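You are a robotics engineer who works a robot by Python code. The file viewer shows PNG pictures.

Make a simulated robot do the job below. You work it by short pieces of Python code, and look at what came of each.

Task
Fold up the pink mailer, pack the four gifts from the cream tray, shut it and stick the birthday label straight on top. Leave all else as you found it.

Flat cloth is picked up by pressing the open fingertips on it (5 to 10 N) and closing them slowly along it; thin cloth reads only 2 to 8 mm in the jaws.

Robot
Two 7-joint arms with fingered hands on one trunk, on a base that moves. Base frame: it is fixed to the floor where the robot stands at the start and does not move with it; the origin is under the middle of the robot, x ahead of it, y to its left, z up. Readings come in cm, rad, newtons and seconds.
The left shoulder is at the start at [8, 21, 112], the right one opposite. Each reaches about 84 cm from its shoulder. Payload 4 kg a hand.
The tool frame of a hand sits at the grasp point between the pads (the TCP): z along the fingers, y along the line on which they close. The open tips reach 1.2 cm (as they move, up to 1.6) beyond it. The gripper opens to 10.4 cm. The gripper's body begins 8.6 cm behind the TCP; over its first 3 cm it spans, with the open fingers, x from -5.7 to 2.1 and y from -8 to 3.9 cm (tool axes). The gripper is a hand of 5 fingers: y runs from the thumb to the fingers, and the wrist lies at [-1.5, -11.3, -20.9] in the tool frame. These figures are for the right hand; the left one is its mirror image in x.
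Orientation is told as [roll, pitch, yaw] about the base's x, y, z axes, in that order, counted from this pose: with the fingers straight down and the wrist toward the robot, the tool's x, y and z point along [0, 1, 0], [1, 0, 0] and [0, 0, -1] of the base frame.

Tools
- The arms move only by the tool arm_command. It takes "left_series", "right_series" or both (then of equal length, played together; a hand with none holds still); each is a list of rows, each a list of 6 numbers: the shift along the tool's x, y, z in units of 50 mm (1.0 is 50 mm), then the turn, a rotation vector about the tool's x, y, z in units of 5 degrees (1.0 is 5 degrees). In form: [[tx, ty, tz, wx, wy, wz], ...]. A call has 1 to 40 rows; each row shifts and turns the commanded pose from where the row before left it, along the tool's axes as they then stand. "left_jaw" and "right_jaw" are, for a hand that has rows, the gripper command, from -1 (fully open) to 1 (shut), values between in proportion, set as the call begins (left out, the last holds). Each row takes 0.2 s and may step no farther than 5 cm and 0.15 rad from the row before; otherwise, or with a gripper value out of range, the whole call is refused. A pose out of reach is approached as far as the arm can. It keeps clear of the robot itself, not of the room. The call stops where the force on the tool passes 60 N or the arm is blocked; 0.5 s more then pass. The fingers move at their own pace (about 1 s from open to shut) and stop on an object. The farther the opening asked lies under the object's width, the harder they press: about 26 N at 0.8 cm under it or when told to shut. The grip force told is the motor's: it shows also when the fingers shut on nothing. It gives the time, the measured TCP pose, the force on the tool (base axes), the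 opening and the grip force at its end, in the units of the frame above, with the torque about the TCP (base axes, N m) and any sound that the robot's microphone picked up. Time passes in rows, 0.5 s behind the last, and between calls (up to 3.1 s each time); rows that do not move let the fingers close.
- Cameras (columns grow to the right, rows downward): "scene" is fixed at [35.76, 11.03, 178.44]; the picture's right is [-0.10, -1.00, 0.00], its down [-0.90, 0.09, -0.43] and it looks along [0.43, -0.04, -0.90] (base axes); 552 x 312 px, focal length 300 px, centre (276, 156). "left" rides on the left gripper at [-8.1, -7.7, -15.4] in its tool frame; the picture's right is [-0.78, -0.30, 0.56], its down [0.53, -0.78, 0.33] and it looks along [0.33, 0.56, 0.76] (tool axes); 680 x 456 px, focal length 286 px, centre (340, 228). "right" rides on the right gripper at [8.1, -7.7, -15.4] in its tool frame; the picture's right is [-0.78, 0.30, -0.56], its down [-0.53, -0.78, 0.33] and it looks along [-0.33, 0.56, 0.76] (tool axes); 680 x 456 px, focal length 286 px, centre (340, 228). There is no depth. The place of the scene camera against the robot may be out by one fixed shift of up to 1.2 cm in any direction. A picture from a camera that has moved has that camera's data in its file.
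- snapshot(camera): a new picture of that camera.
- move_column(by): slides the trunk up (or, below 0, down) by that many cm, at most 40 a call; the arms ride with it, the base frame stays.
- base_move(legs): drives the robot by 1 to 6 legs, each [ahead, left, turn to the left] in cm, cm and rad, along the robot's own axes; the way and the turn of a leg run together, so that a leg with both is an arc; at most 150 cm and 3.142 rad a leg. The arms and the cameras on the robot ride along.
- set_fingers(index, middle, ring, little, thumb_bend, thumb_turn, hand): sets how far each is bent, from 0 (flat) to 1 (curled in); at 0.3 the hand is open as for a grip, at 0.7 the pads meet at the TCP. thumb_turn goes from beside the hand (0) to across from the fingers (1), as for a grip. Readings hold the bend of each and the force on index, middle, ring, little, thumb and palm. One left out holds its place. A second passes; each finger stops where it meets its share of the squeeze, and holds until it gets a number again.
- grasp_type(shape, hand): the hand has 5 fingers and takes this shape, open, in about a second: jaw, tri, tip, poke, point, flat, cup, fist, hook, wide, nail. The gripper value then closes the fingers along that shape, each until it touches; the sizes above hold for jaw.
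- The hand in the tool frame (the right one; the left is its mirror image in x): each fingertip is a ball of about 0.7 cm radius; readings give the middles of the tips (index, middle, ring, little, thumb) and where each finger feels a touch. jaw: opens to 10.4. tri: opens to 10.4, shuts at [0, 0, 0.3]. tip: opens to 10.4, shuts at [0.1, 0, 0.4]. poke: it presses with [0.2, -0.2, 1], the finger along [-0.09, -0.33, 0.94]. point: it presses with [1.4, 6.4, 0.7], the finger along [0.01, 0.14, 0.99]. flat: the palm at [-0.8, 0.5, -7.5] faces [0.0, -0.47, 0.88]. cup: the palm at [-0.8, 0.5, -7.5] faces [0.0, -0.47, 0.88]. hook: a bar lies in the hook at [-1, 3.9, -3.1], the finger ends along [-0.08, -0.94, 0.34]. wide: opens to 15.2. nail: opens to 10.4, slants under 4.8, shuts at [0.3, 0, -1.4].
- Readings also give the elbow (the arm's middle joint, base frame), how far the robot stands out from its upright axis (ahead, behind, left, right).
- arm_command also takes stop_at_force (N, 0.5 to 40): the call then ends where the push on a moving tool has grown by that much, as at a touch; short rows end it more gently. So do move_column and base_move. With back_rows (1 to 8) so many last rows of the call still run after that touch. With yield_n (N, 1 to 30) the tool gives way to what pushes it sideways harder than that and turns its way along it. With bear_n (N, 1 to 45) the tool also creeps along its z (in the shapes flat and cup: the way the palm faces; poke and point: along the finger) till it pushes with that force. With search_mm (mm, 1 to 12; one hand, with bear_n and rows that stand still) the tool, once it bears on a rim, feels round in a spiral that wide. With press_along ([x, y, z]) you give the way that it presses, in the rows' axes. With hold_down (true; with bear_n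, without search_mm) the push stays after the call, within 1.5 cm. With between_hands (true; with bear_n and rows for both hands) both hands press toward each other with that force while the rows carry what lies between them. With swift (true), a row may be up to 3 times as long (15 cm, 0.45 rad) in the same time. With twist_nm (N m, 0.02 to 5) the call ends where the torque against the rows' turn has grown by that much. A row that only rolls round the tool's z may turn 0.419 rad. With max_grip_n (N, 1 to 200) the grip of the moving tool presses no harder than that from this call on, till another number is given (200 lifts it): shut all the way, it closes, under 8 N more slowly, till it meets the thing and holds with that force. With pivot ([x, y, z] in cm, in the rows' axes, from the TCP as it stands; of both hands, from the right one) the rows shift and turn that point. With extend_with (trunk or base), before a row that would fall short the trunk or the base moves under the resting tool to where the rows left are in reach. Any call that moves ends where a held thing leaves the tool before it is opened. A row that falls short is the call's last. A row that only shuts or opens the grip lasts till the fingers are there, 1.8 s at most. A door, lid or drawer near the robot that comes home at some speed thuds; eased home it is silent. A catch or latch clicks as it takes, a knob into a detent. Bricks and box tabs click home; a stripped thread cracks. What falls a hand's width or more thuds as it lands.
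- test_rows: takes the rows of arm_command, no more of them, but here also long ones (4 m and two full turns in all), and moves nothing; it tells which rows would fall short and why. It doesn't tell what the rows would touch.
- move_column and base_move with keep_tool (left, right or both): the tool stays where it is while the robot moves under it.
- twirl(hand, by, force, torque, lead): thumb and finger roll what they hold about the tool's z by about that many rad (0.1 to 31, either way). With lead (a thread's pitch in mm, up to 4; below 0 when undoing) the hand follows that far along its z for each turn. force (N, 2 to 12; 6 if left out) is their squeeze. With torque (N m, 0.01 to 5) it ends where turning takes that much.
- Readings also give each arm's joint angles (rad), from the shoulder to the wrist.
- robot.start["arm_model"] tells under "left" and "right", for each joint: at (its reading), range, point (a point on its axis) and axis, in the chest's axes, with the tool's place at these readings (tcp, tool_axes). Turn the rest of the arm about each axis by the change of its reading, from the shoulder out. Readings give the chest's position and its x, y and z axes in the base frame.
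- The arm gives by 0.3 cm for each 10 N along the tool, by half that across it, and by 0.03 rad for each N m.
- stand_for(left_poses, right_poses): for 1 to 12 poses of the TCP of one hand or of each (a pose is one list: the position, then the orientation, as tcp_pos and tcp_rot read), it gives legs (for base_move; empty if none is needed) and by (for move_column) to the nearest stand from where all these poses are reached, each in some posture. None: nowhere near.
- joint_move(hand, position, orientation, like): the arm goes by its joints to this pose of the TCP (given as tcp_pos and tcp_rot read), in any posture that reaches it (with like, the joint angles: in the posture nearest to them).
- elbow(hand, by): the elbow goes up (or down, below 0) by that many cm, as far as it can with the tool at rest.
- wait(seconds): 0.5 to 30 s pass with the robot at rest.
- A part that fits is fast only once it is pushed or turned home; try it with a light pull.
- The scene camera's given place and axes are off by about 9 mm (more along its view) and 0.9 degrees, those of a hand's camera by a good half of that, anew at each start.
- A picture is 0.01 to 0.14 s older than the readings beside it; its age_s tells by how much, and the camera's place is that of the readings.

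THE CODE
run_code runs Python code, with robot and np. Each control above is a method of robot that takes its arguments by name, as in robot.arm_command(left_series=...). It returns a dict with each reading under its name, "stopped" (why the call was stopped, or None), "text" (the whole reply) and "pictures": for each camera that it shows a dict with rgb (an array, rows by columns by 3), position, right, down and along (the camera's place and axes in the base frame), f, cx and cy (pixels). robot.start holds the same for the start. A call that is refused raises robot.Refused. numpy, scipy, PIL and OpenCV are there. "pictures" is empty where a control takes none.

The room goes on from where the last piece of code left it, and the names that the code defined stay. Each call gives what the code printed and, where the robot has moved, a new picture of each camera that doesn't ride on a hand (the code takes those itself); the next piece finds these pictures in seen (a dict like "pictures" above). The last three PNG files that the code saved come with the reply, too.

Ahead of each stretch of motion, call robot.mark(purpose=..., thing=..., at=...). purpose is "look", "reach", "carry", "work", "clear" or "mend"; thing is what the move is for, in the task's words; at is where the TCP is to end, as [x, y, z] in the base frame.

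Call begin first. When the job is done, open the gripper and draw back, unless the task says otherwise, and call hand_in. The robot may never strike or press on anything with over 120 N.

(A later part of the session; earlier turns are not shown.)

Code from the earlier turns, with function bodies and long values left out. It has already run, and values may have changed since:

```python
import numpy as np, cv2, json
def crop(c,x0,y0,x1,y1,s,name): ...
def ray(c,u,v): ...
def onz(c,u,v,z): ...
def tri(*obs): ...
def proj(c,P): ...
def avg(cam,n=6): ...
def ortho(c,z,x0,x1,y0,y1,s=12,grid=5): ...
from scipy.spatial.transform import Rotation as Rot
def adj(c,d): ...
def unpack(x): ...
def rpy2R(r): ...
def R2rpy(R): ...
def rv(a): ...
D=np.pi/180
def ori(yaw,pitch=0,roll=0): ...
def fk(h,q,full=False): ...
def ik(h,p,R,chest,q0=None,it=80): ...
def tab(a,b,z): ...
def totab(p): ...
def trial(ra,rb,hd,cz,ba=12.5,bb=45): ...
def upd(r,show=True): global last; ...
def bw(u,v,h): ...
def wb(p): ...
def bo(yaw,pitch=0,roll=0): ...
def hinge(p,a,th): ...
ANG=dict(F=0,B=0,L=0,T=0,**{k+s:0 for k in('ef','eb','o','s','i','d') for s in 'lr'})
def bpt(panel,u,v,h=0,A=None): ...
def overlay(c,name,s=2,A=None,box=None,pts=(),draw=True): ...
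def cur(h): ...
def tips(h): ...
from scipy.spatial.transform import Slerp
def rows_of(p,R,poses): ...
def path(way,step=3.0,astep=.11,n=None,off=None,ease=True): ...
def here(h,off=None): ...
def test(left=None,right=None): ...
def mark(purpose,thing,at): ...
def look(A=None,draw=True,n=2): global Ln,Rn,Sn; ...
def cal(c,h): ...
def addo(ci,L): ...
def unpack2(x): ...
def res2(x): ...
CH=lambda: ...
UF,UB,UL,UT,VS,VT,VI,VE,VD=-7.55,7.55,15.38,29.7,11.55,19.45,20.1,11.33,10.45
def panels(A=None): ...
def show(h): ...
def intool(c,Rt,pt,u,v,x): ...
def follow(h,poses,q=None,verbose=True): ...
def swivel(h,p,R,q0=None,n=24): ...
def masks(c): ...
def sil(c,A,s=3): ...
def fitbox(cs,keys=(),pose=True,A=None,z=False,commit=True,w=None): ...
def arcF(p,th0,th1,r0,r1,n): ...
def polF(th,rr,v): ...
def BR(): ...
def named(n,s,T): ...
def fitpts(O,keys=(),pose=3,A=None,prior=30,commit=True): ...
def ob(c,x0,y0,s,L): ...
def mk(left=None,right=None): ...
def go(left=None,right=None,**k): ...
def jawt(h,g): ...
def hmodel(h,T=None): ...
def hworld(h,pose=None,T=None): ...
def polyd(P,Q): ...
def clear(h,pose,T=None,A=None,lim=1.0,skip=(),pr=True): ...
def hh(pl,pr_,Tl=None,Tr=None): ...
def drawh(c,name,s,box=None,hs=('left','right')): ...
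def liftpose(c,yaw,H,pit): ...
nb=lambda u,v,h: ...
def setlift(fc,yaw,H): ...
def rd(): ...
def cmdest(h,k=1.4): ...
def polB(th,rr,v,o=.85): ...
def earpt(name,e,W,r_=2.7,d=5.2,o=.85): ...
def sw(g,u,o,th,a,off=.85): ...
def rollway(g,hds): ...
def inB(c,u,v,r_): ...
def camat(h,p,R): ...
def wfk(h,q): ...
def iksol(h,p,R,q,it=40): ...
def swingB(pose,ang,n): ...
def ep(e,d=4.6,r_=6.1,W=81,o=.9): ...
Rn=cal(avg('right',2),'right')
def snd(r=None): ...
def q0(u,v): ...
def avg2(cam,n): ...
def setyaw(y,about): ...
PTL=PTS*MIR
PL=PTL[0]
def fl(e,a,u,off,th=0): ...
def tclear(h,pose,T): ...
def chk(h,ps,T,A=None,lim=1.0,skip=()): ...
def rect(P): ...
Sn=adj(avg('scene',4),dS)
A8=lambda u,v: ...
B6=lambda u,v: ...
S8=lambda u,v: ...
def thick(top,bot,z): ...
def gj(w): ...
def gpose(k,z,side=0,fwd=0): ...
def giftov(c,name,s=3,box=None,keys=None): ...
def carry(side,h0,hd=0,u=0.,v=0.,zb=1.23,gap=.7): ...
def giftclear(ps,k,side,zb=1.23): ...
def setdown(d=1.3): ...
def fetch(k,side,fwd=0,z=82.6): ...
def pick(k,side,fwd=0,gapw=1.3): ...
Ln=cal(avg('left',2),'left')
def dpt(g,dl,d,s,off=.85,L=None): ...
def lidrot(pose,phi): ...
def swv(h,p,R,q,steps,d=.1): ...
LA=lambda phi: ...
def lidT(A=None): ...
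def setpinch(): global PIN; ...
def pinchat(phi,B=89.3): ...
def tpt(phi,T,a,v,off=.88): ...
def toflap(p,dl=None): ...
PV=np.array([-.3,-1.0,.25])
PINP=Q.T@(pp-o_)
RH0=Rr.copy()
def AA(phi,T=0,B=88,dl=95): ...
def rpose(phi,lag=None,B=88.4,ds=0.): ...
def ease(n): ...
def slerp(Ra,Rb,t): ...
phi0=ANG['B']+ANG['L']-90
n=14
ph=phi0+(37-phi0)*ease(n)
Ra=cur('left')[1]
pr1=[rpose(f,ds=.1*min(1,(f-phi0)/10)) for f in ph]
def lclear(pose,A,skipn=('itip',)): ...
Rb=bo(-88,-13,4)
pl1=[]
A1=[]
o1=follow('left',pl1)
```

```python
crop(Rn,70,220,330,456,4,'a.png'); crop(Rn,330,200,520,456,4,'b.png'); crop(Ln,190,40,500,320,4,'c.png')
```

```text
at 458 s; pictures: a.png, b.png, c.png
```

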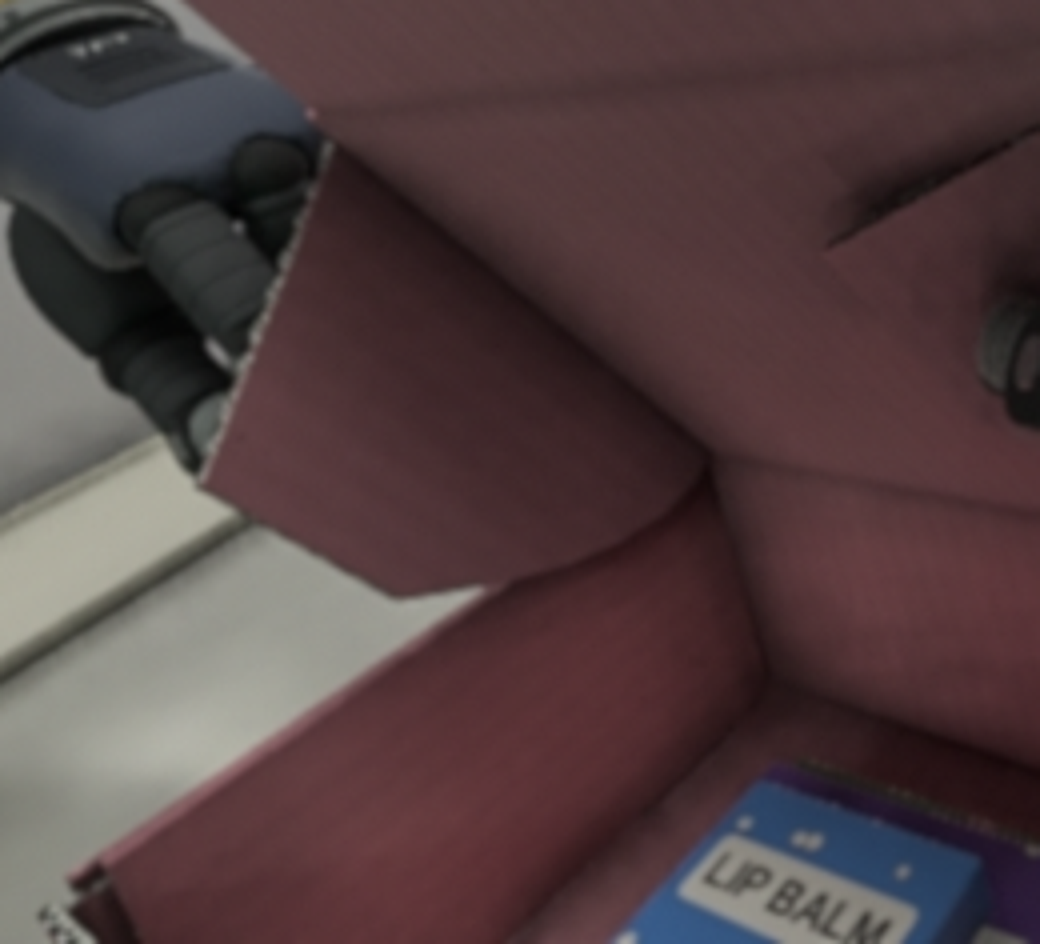

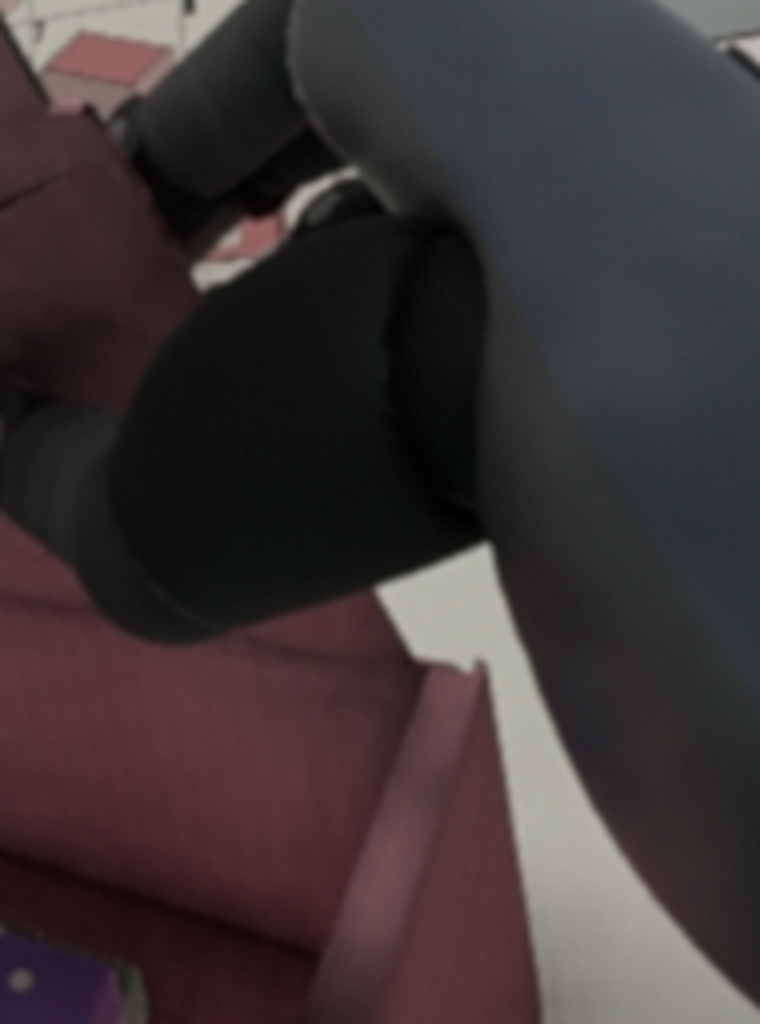

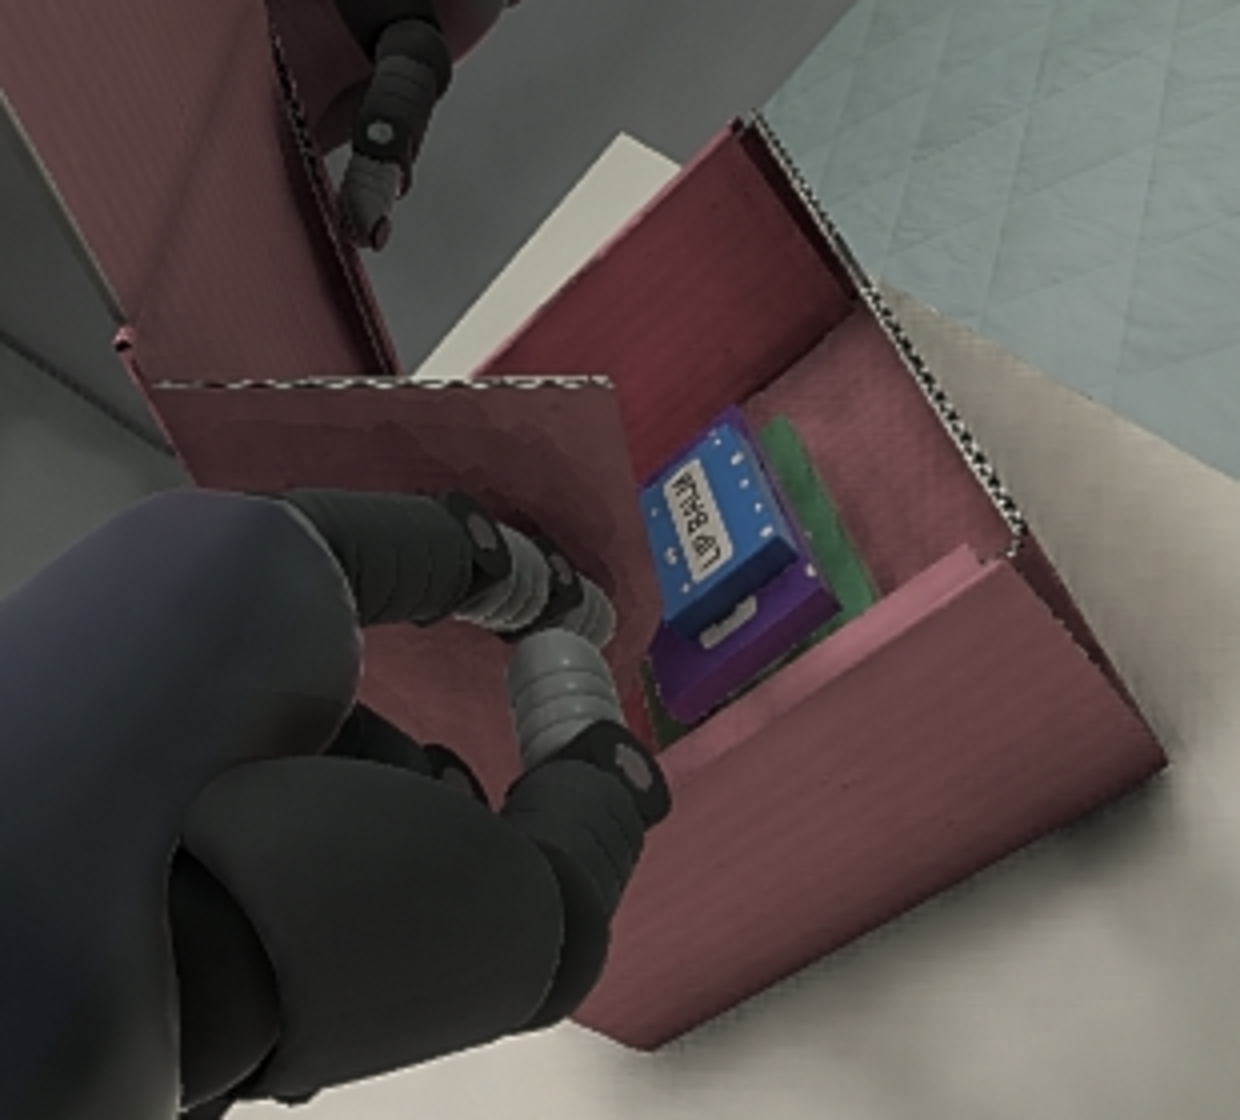

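```python
O=ob(Sn,170,90,5,[('fw',1,495,905),('fw',-1,868,826)])+ob(Rn,70,220,4,[('tuck',1,312,114),('dA',1,204,485),('dB',1,400,598),('dA',-1,828,248),('notch',1,712,458),('tf',1,72,882)])+ob(Rn,330,200,4,[('tuck',-1,92,104),('tb',-1,482,662),('notch',-1,425,664)])+ob(Ln,190,40,4,[('tuck',1,124,342),('dA',1,610,382),('fw',-1,755,113),('fw',1,1020,535),('tf',1,1003,562),('sf',1,1165,765),('sb',1,645,1050)])
a=fitpts(O,keys=('B','L','dl','dr','F'),pose=3)
a=fitpts(O,keys=('B','L','dl','dr','F'),pose=6,commit=False)
o_,Q=lidT(); print('in lid',np.array([Q.T@(p-o_)-[UL,0,0] for p in tips('right')]).round(2)); print(Q.T@(here('right',PV)[0]-o_)-[UL,0,0])
overlay(Ln,'a.png');overlay(Rn,'b.png');overlay(Sn,'c.png',5,box=(170,90,450,312))
```

```text
rms cm 0.15 c [52.51  4.21 78.23] yaw 0.095 tilt deg [0. 0.] {'B': '94+-1', 'L': '25+-1', 'dl': '100+-2', 'dr': '172+-2', 'F': '87+-1'}
  worst [('sf', 1, np.float64(0.4)), ('fw', -1, np.float64(0.35)), ('tuck', 1, np.float64(0.3)), ('fw', -1, np.float64(0.29))]
rms cm 0.14 c [52.57  4.18 78.19] yaw 0.094 tilt deg [-0.5 -0.1] {'B': '94+-1', 'L': '25+-1', 'dl': '100+-2', 'dr': '172+-2', 'F': '87+-1'}
  worst [('fw', -1, np.float64(0.36)), ('fw', -1, np.float64(0.35)), ('sf', 1, np.float64(0.33)), ('sb', 1, np.float64(0.3))]
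in lid [[ 9.68 -5.98 -0.43]
 [ 8.31 -6.61 -0.6 ]
 [ 6.89 -7.75 -0.46]
 [ 6.09 -9.45 -0.94]
 [ 8.99 -6.49  1.3 ]]
[ 8.86517341 -6.47958237  0.61697955]
at 458 s; pictures: a.png, b.png, c.png
```

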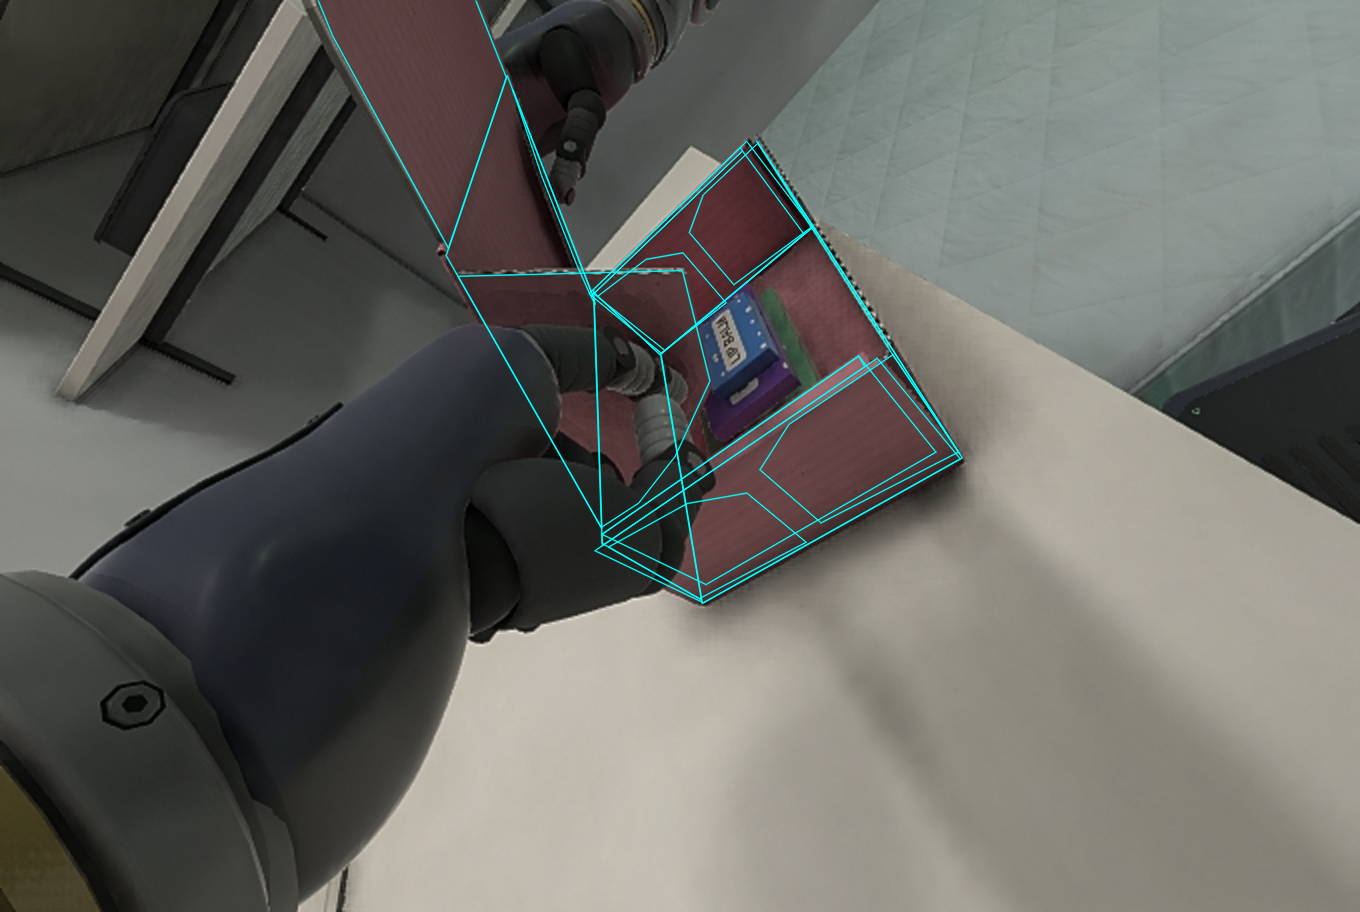

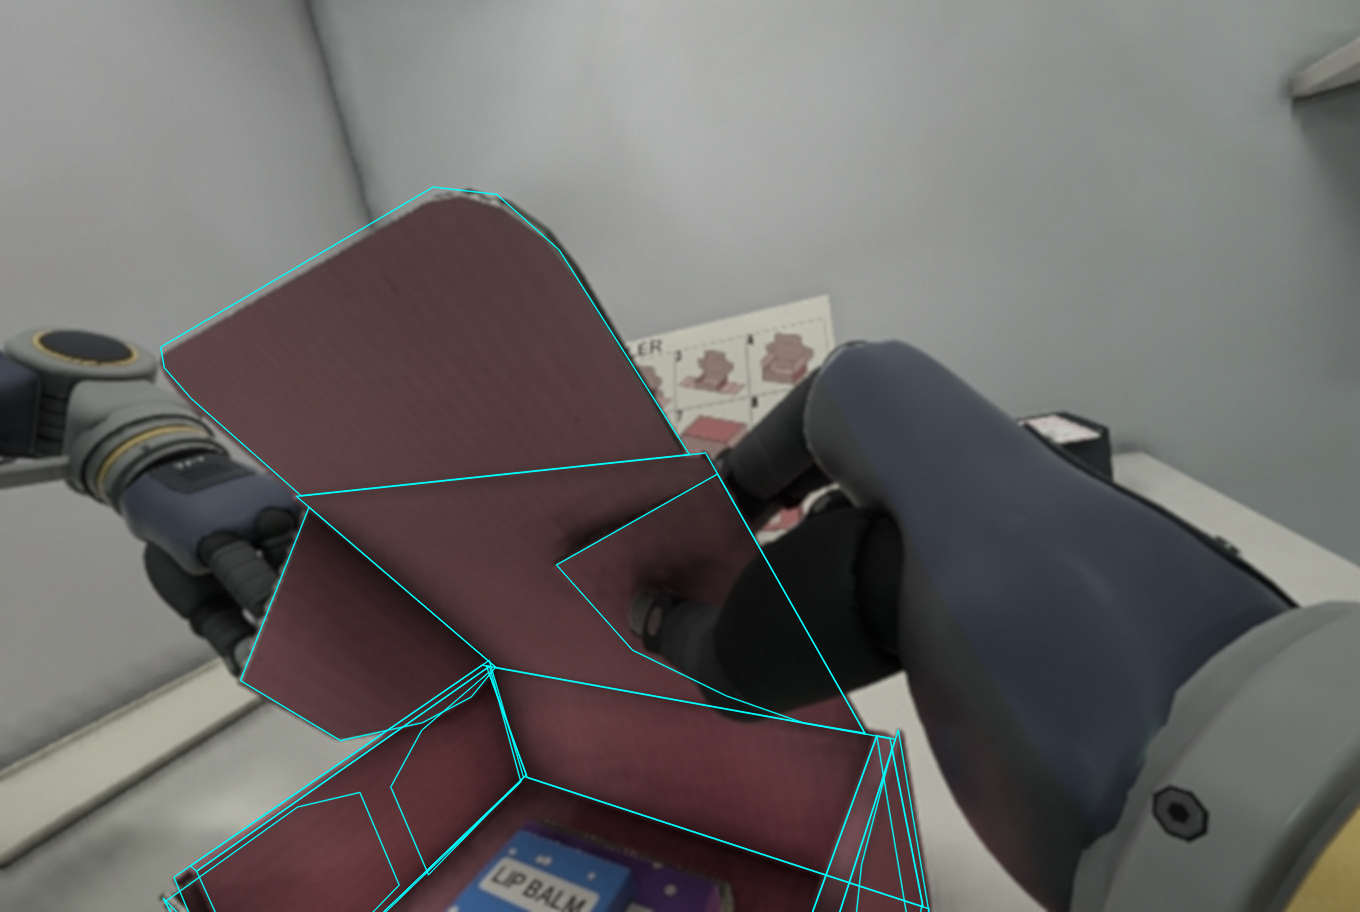

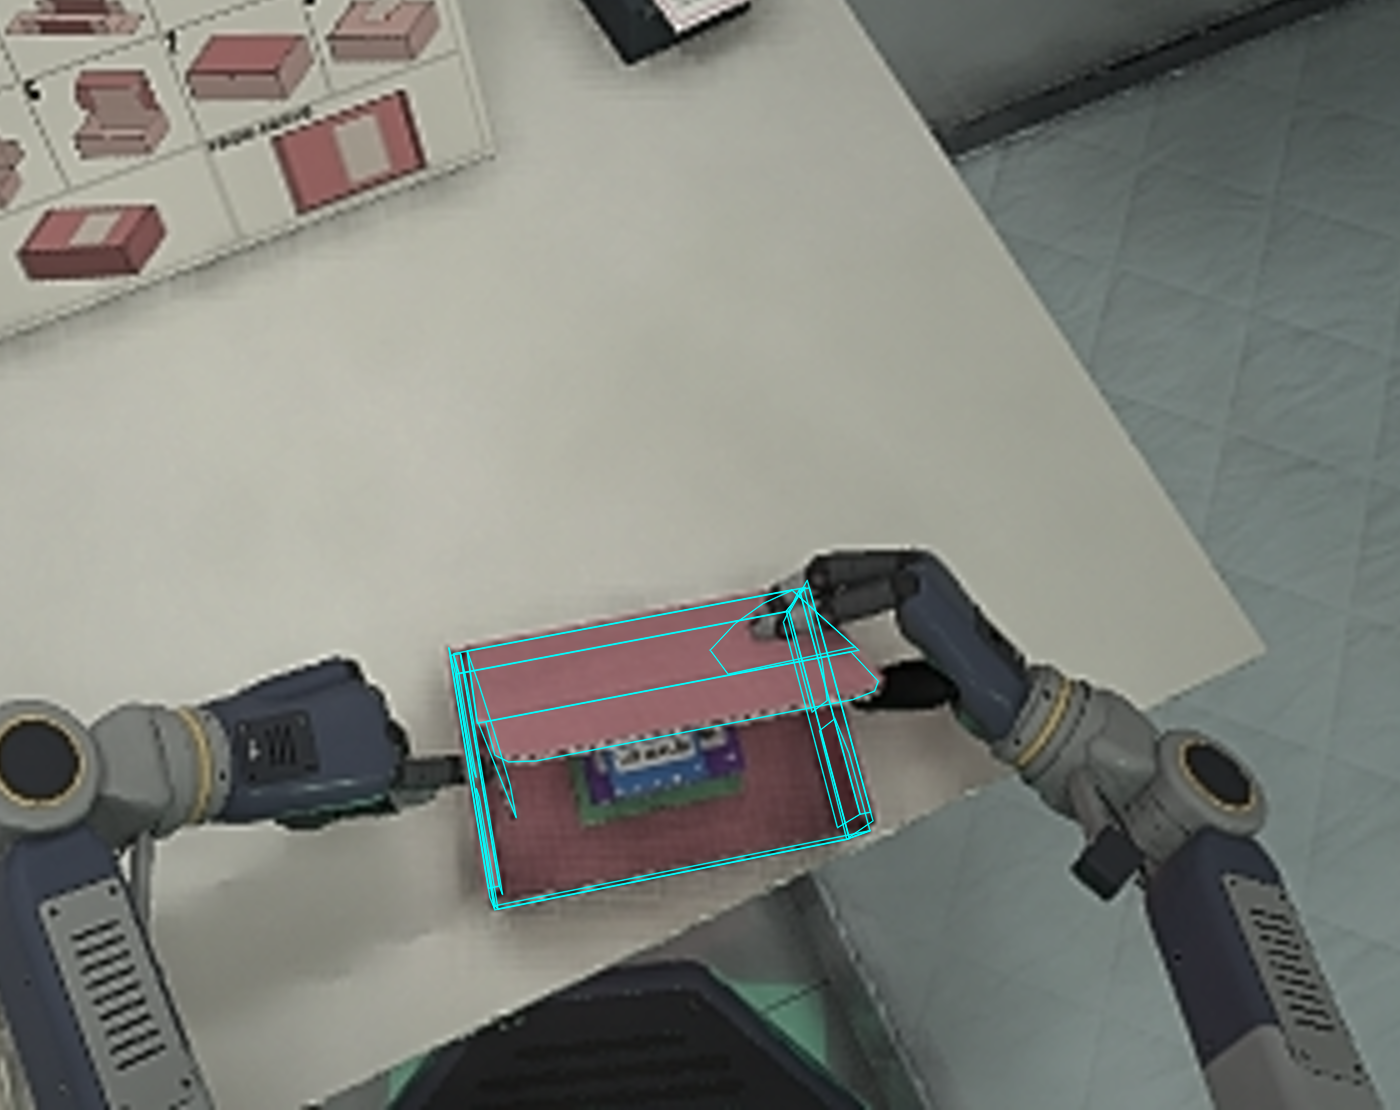

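```python
o_,Q=lidT(); pp,Rr=here('right',PV); PINP=Q.T@(pp-o_); phiN=ANG['B']+ANG['L']-90; BN=ANG['B']; RHN=Rr.copy()
def rpose2(phi,B,dlead=0,dz=0,ds=0):
    o_,Q=lidT(AA(phi,B=B)); R=rv(BR()@np.array([0,-(phi-phiN+dlead)*D,0]))@RHN
    return o_+Q@(PINP+[ds,0,dz])-R@PV,R
n=20; e=ease(12); e=np.r_[e,np.ones(n-12)]
ph=phiN+(48-phiN)*e; Bs=BN+(90.5-BN)*e
pr2=[rpose2(f,b,-3*t,0,.15*min(1,3*t)) for f,b,t in zip(ph,Bs,e)]
A2=[AA(f,B=b,dl=95) for f,b in zip(ph,Bs)]
p0,R0=here('left',PL); Rs=bo(-92,-6,8)
pe=bpt('T',UT+4.8,-2,-2.2,A2[-1])
way=[(p0,R0),(bw(-2.0,11.6,13.3),R0),(bw(-3.2,12.8,19),slerp(R0,Rs,.3)),(bw(-4.0,11.3,23.6),slerp(R0,Rs,.6)),(bw(-4.6,5,23.8),slerp(R0,Rs,.9)),(pe,Rs)]
pl2=path(way,n=n,off=PL)
print(wb(pe)); o2=follow('left',pl2); follow('right',pr2); chk('left',pl2,PTL,A2,lim=1.5); chk('right',pr2,None,A2,skip=('L','dr'),lim=1.5)
for i in range(0,n,2): print(i,round(ph[i]),wb(pl2[i][0]+pl2[i][1]@PL).round(1),clear('left',pl2[i],PTL,A2[i],lim=1.5,pr=False),clear('left',pl2[i],PTL,dict(A2[i],L=A2[i]['L']-4),lim=1.0,pr=False))
print(robot.test_rows(**mk(pl2,pr2))['text'][:100]); print(hh(pl2[-1],pr2[-1],PTL,None))
```

```text
[-5.2551705  -2.         22.25839767]
left min margin -0.00 joint 6 at row 8; maxerr 0.0 end q [ 0.55 -0.09 -0.84  2.1   0.59 -1.62 -1.12] elbow [ 21.  28. 104.] elbow zmin 104 bmax 71
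right min margin 0.57 joint 6 at row 19; maxerr 0.0 end q [-0.82 -0.23  0.89  1.04  2.29 -1.44 -1.71] elbow [ 19. -18. 105.] elbow zmin 105 bmax 28
left clear {'dl': (0.2, 'itip', 0)}
right clear {}
0 30 [-1.3 10.9 12.1] [('dl', 'itip', np.float64(0.2))] [('dl', 'itip', np.float64(0.2))]
2 33 [-2.1 11.7 13.7] [('dl', 'itip', np.float64(1.0))] []
4 37 [-2.7 12.4 16.2] [] []
6 40 [-3.2 12.8 19.2] [] []
8 44 [-3.8 12.  22.8] [] []
10 47 [-4.1  9.9 23.7] [] []
12 48 [-4.5  6.3 23.8] [] []
14 48 [-4.8  3.3 23.7] [] []
16 48 [-5.   0.7 23.1] [] [('T', 'itip', np.float64(1.0))]
18 48 [-5.2 -1.3 22.5] [] [('T', 'itip', np.float64(0.4))]
every row is in reach
left fingertips at the last pose, as now bent (base frame): [[47.3, 1.9, 100.5
(np.float64(8.6), 'itip', 'if')
at 458 s; pictures: scene
```

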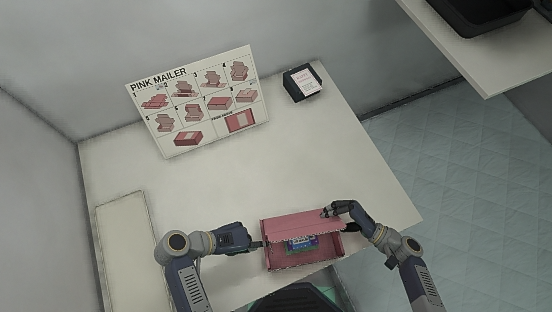

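```python
Rm=bo(-92,-27,7); Rs=bo(-93,-9,8)
way=[(p0,R0),(bw(-2.0,11.6,13.3),slerp(R0,Rm,.15)),(bw(-3.2,12.8,19),slerp(R0,Rm,.7)),(bw(-4.0,11.3,23.6),Rm),(bw(-4.6,5,24),slerp(Rm,Rs,.35)),(pe+[0,0,.2],Rs)]
pl2=path(way,n=n,off=PL)
o2=follow('left',pl2); chk('left',pl2,PTL,A2,lim=1.5,skip=('dl',)); chk('left',pl2,PTL,[dict(a,L=a['L']-4) for a in A2],lim=1.5,skip=('dl',))
mark('work','lid and tuck flap of the pink mailer',pl2[-1][0])
r=go(left=pl2,right=pr2); snd()
ANG.update(A2[-1])
look()
```

```text
left min margin -0.01 joint 6 at row 8; maxerr 0.0 end q [ 0.61 -0.12 -0.83  2.09  0.65 -1.62 -1.2 ] elbow [ 21.  27. 104.] elbow zmin 104 bmax 71
left clear {}
left clear {'T': (0.3, 'itip', 19)}
t 462.9 stopped: None
left pos [48.47, 8.13, 99.95] rot [0.142, -0.154, -1.531] F [0.3, -0.6, -0.5] T [0.0, 0.0, 0.03] w 0.0 ff [0.1, 0.1, 0.0, 0.0, 0.0, 0.1]
   q [0.333, -0.103, -0.579, 2.101, 0.665, -1.6, -1.171] elbow [20.56, 28.36, 104.5] chest [17.43, 7.4, 133.84]
   box [-3.65  4.29 21.72] miss [-0.08 -0.    0.13] 0.005
right pos [53.71, -2.42, 92.76] rot [1.149, -0.915, 0.091] F [-3.5, -1.2, 8.4] T [-0.01, -0.04, 0.04] w 0.01 ff [8.4, 9.6, 4.2, 0.1, 18.3, 0.0]
   q [-0.799, -0.236, 0.887, 1.045, 2.272, -1.447, -1.703] elbow [18.85, -18.06, 104.87] chest [17.43, 7.4, 133.84]
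   touch [[0.49, -0.31, 0.39], [-1.07, -0.43, 0.43], [-2.82, -0.52, 0.02], None, [-0.1, -1.17, 0.3]]
   box [ 0.56 -6.71 14.53] miss [-0.1  -0.13  0.1 ] 0.008
  SOUND: []
at 463 s; pictures: scene, a.png, b.png, c.png
```

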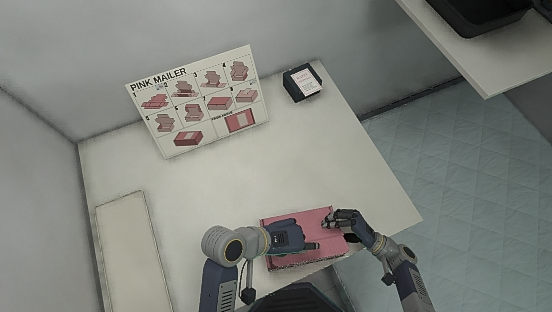

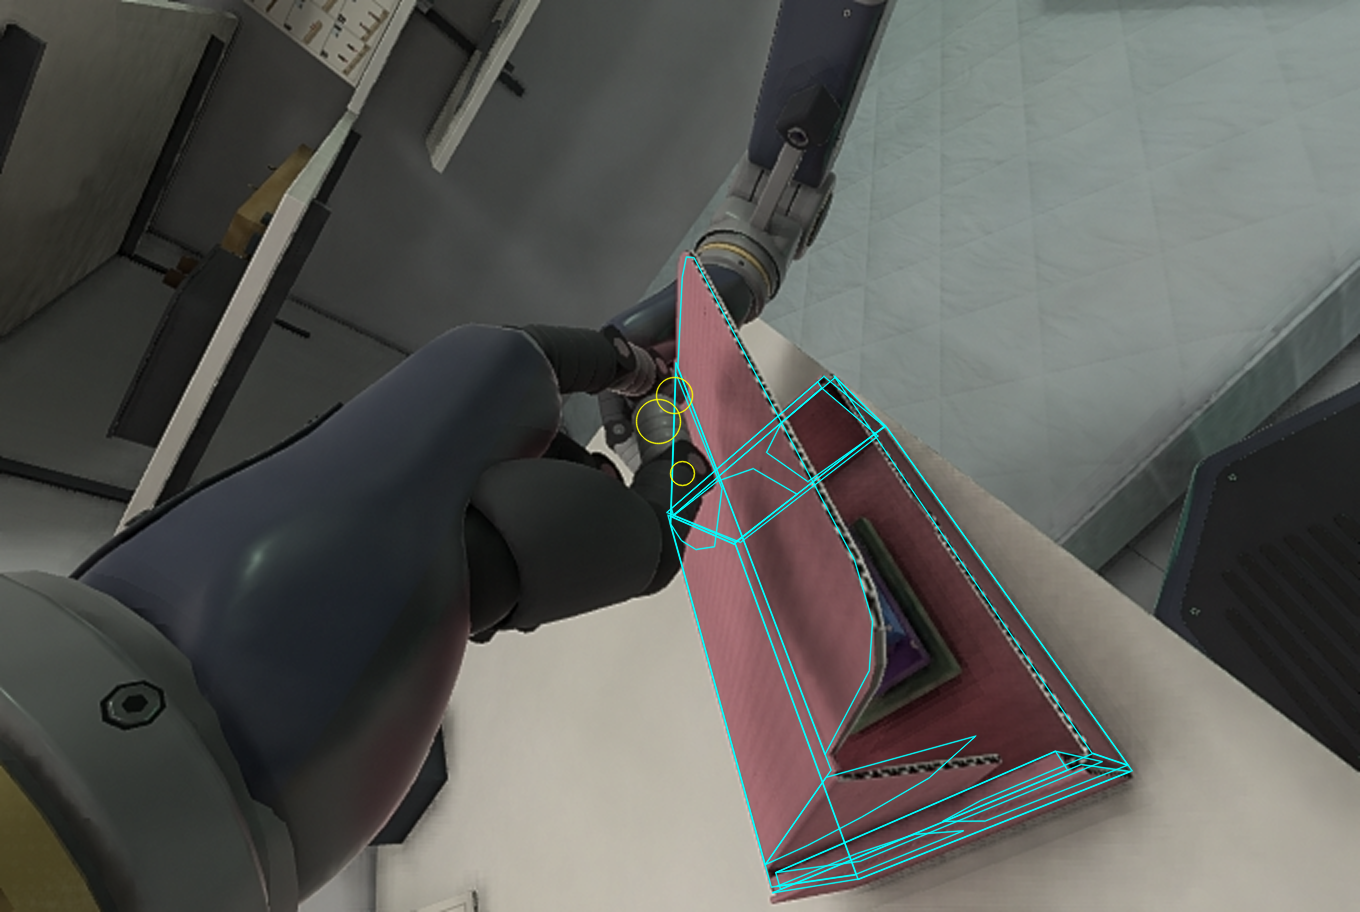

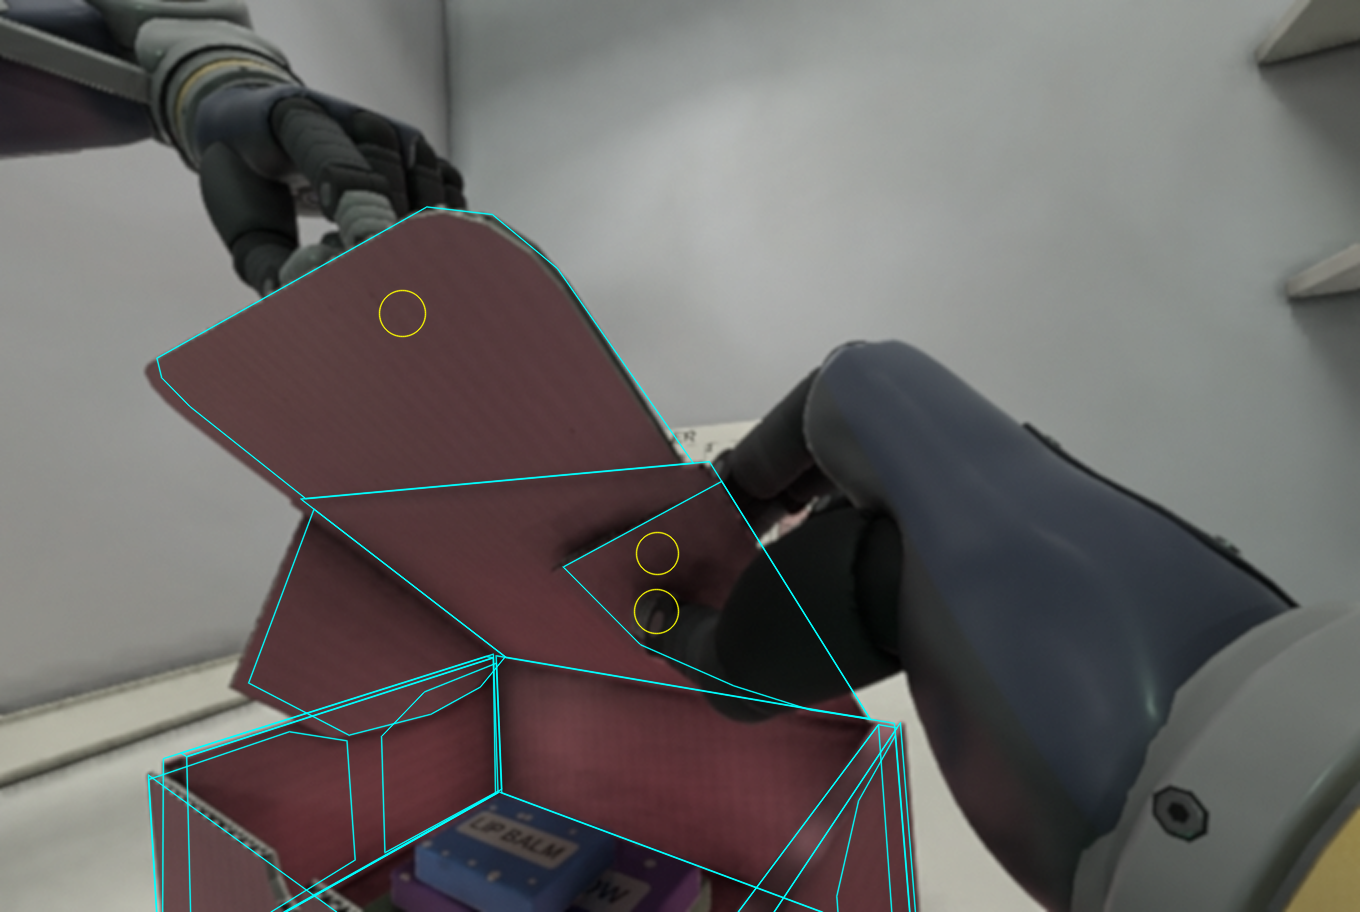

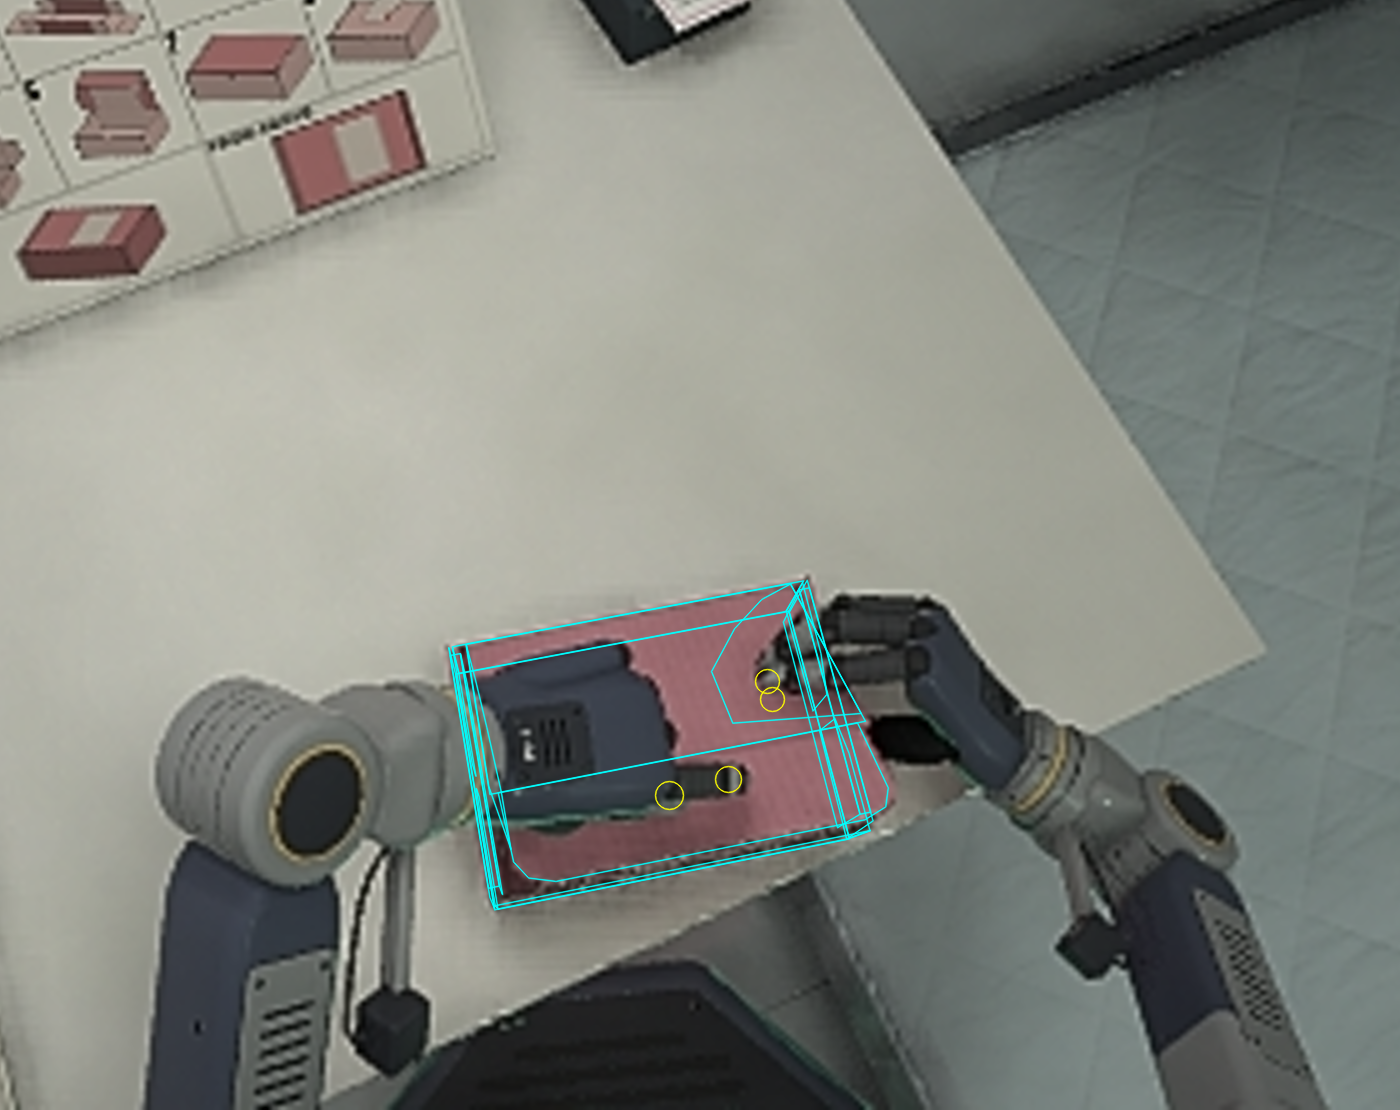

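```python
O=ob(Sn,170,90,5,[('fw',1,495,905)])+ob(Rn,0,0,2,[('tuck',1,293,503),('dA',1,231,687),('dA',-1,555,569),('tuck',-1,702,463),('tf',1,163,760),('fw',1,148,775),('tb',-1,903,724),('notch',1,503,660)])+ob(Ln,0,0,2,[('tuck',1,834,771),('dA',1,999,759),('fw',-1,835,378),('fw',1,1092,757),('sf',1,1131,776),('tb',1,773,902)])
a=fitpts(O,keys=('B','L','dl','dr','F'),pose=3)
phiC=ANG['B']+ANG['L']-90; BC=ANG['B']
o_,Q=lidT(); print(phiC,Q.T@(here('right',PV)[0]-o_)-[UL,0,0])
p0,R0=here('left',PL)
def tway(T,a,v,phi,R,off=.86,B=None): return (bpt('T',UT+a,v,-off,AA(phi,T,B=BC if B is None else B)),R)
way=[(p0,R0),tway(0,6.0,-4,phiC,bo(-93,-8,9)),tway(15,6.0,-4.6,phiC+1.5,bo(-92,-7,11)),tway(33,5.7,-4.8,phiC+3,bo(-91,-6,14)),tway(55,5.4,-4.8,phiC+3,bo(-90,-5,19))]
pl3=path(way,step=.8,off=PL); print(len(pl3),np.array([wb(w[0]) for w in way]).round(1))
way4=[way[-1],tway(80,5.0,-4.8,phiC+2,bo(-88,-4,25)),tway(108,4.7,-4.8,phiC+1,bo(-86,-4,30)),tway(108,4.5,-4.8,58,bo(-85,-4,33)),tway(104,4.3,-4.8,66,bo(-83,-5,35))]
pl4=path(way4,step=.8,off=PL)
follow('left',pl3+pl4); print(robot.test_rows(**mk(pl3+pl4))['text'][:300])
for w,T,f in zip(way[1:]+way4[1:],(0,15,33,55,80,108,108,104),(phiC,phiC+1.5,phiC+3,phiC+3,phiC+2,phiC+1,58,66)):
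    pose=(w[0]-w[1]@PL,w[1]); print(T,lclear(pose,AA(f,T,B=BC)),hh(pose,rpose2(f,BC,-3),PTL,None))
```

```text
rms cm 0.14 c [52.55  4.33 78.23] yaw 0.096 tilt deg [0. 0.] {'B': '92+-1', 'L': '46+-1', 'dl': '88+-1', 'dr': '172+-2', 'F': '87+-1'}
  worst [('sf', 1, np.float64(0.42)), ('tb', 1, np.float64(0.34)), ('tb', -1, np.float64(0.27)), ('tuck', 1, np.float64(0.22))]
48.366218747979985 [ 9.01734824 -6.72127685  0.40879051]
16 [[-5.4 -2.1 22.6]
 [-7.4 -4.  22. ]
 [-8.8 -4.6 20.4]
 [-9.6 -4.8 18.2]
 [-9.4 -4.8 16.1]]
left min margin 0.41 joint 6 at row 0; maxerr 0.0 end q [ 0.09 -0.67 -0.54  1.87  0.25 -0.45 -1.52] elbow [  5.  28. 111.] elbow zmin 104 bmax 76
every row is in reach
left fingertips at the last pose, as now bent (base frame): [[45.5, -1.0, 87.8], [42.6, 6.0, 93.2], [43.4, 6.6, 94.5], [44.1, 6.8, 95.5], [42.9, 1.8, 89.5]]
0 (1.4, 'T', 'ttip') (np.float64(8.9), 'itip', 'if')
15 (1.7, 'T', 'ttip') (np.float64(9.1), 'itip', 'if')
33 (2.1, 'T', 'ttip') (np.float64(8.1), 'itip', 'thumb')
55 (2.5, 'T', 'ttip') (np.float64(6.9), 'itip', 'thumb')
80 (2.7, 'T', 'ttip') (np.float64(5.4), 'itip', 'thumb')
108 (1.8, 'T', 'rf') (np.float64(3.8), 'itip', 'thumb')
108 (1.5, 'L', 'rf') (np.float64(3.8), 'itip', 'thumb')
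104 (1.6, 'T', 'rf') (np.float64(4.0), 'itip', 'thumb')
at 463 s; pictures: scene
```

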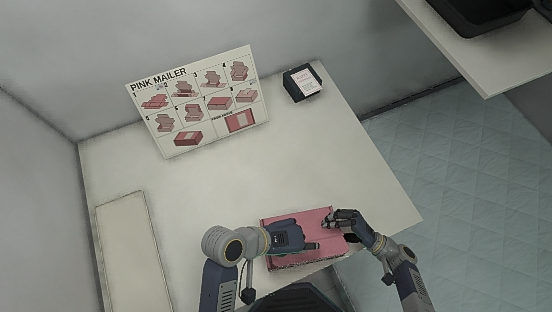

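```python
mark('work','tuck flap of the pink mailer',pl3[-1][0])
r=go(left=pl3,stop_at_force=12); snd(); show('right')
ANG['T']=55;ANG['L']+=3
look()
```

```text
t 467.2 stopped: None
left pos [44.06, 5.06, 94.19] rot [0.326, -0.103, -1.484] F [-1.7, -0.2, 5.0] T [-0.36, 0.06, -0.06] w 0.0 ff [4.8, 0.0, 0.1, 0.0, 0.0, 0.1]
   q [0.178, -0.517, -0.586, 2.112, 0.339, -1.121, -1.375] elbow [9.51, 27.01, 108.57] chest [17.6, 7.53, 133.83]
   touch [[-1.74, 6.64, 0.54], None, None, None, None]
   box [-8.38  1.54 15.96] miss [-0.28 -0.12  0.06] 0.019
  SOUND: []
right pos [53.88, -2.43, 92.3] rot [1.136, -0.92, 0.097] F [1.4, -0.4, 0.1] T [-0.16, -0.33, 0.07] w 0.01 ff [3.2, 6.4, 3.7, 4.2, 21.7, 0.1]
   q [-0.801, -0.225, 0.895, 1.033, 2.262, -1.449, -1.717] elbow [18.62, -17.97, 105.04] chest [17.6, 7.53, 133.83]
   touch [[0.36, -1.02, 0.19], [-1.22, -0.63, 0.42], [-2.85, -0.48, -0.06], [-4.39, -0.22, -1.2], [-0.38, -1.72, 0.34]]
at 467 s; pictures: scene, a.png, b.png, c.png
```

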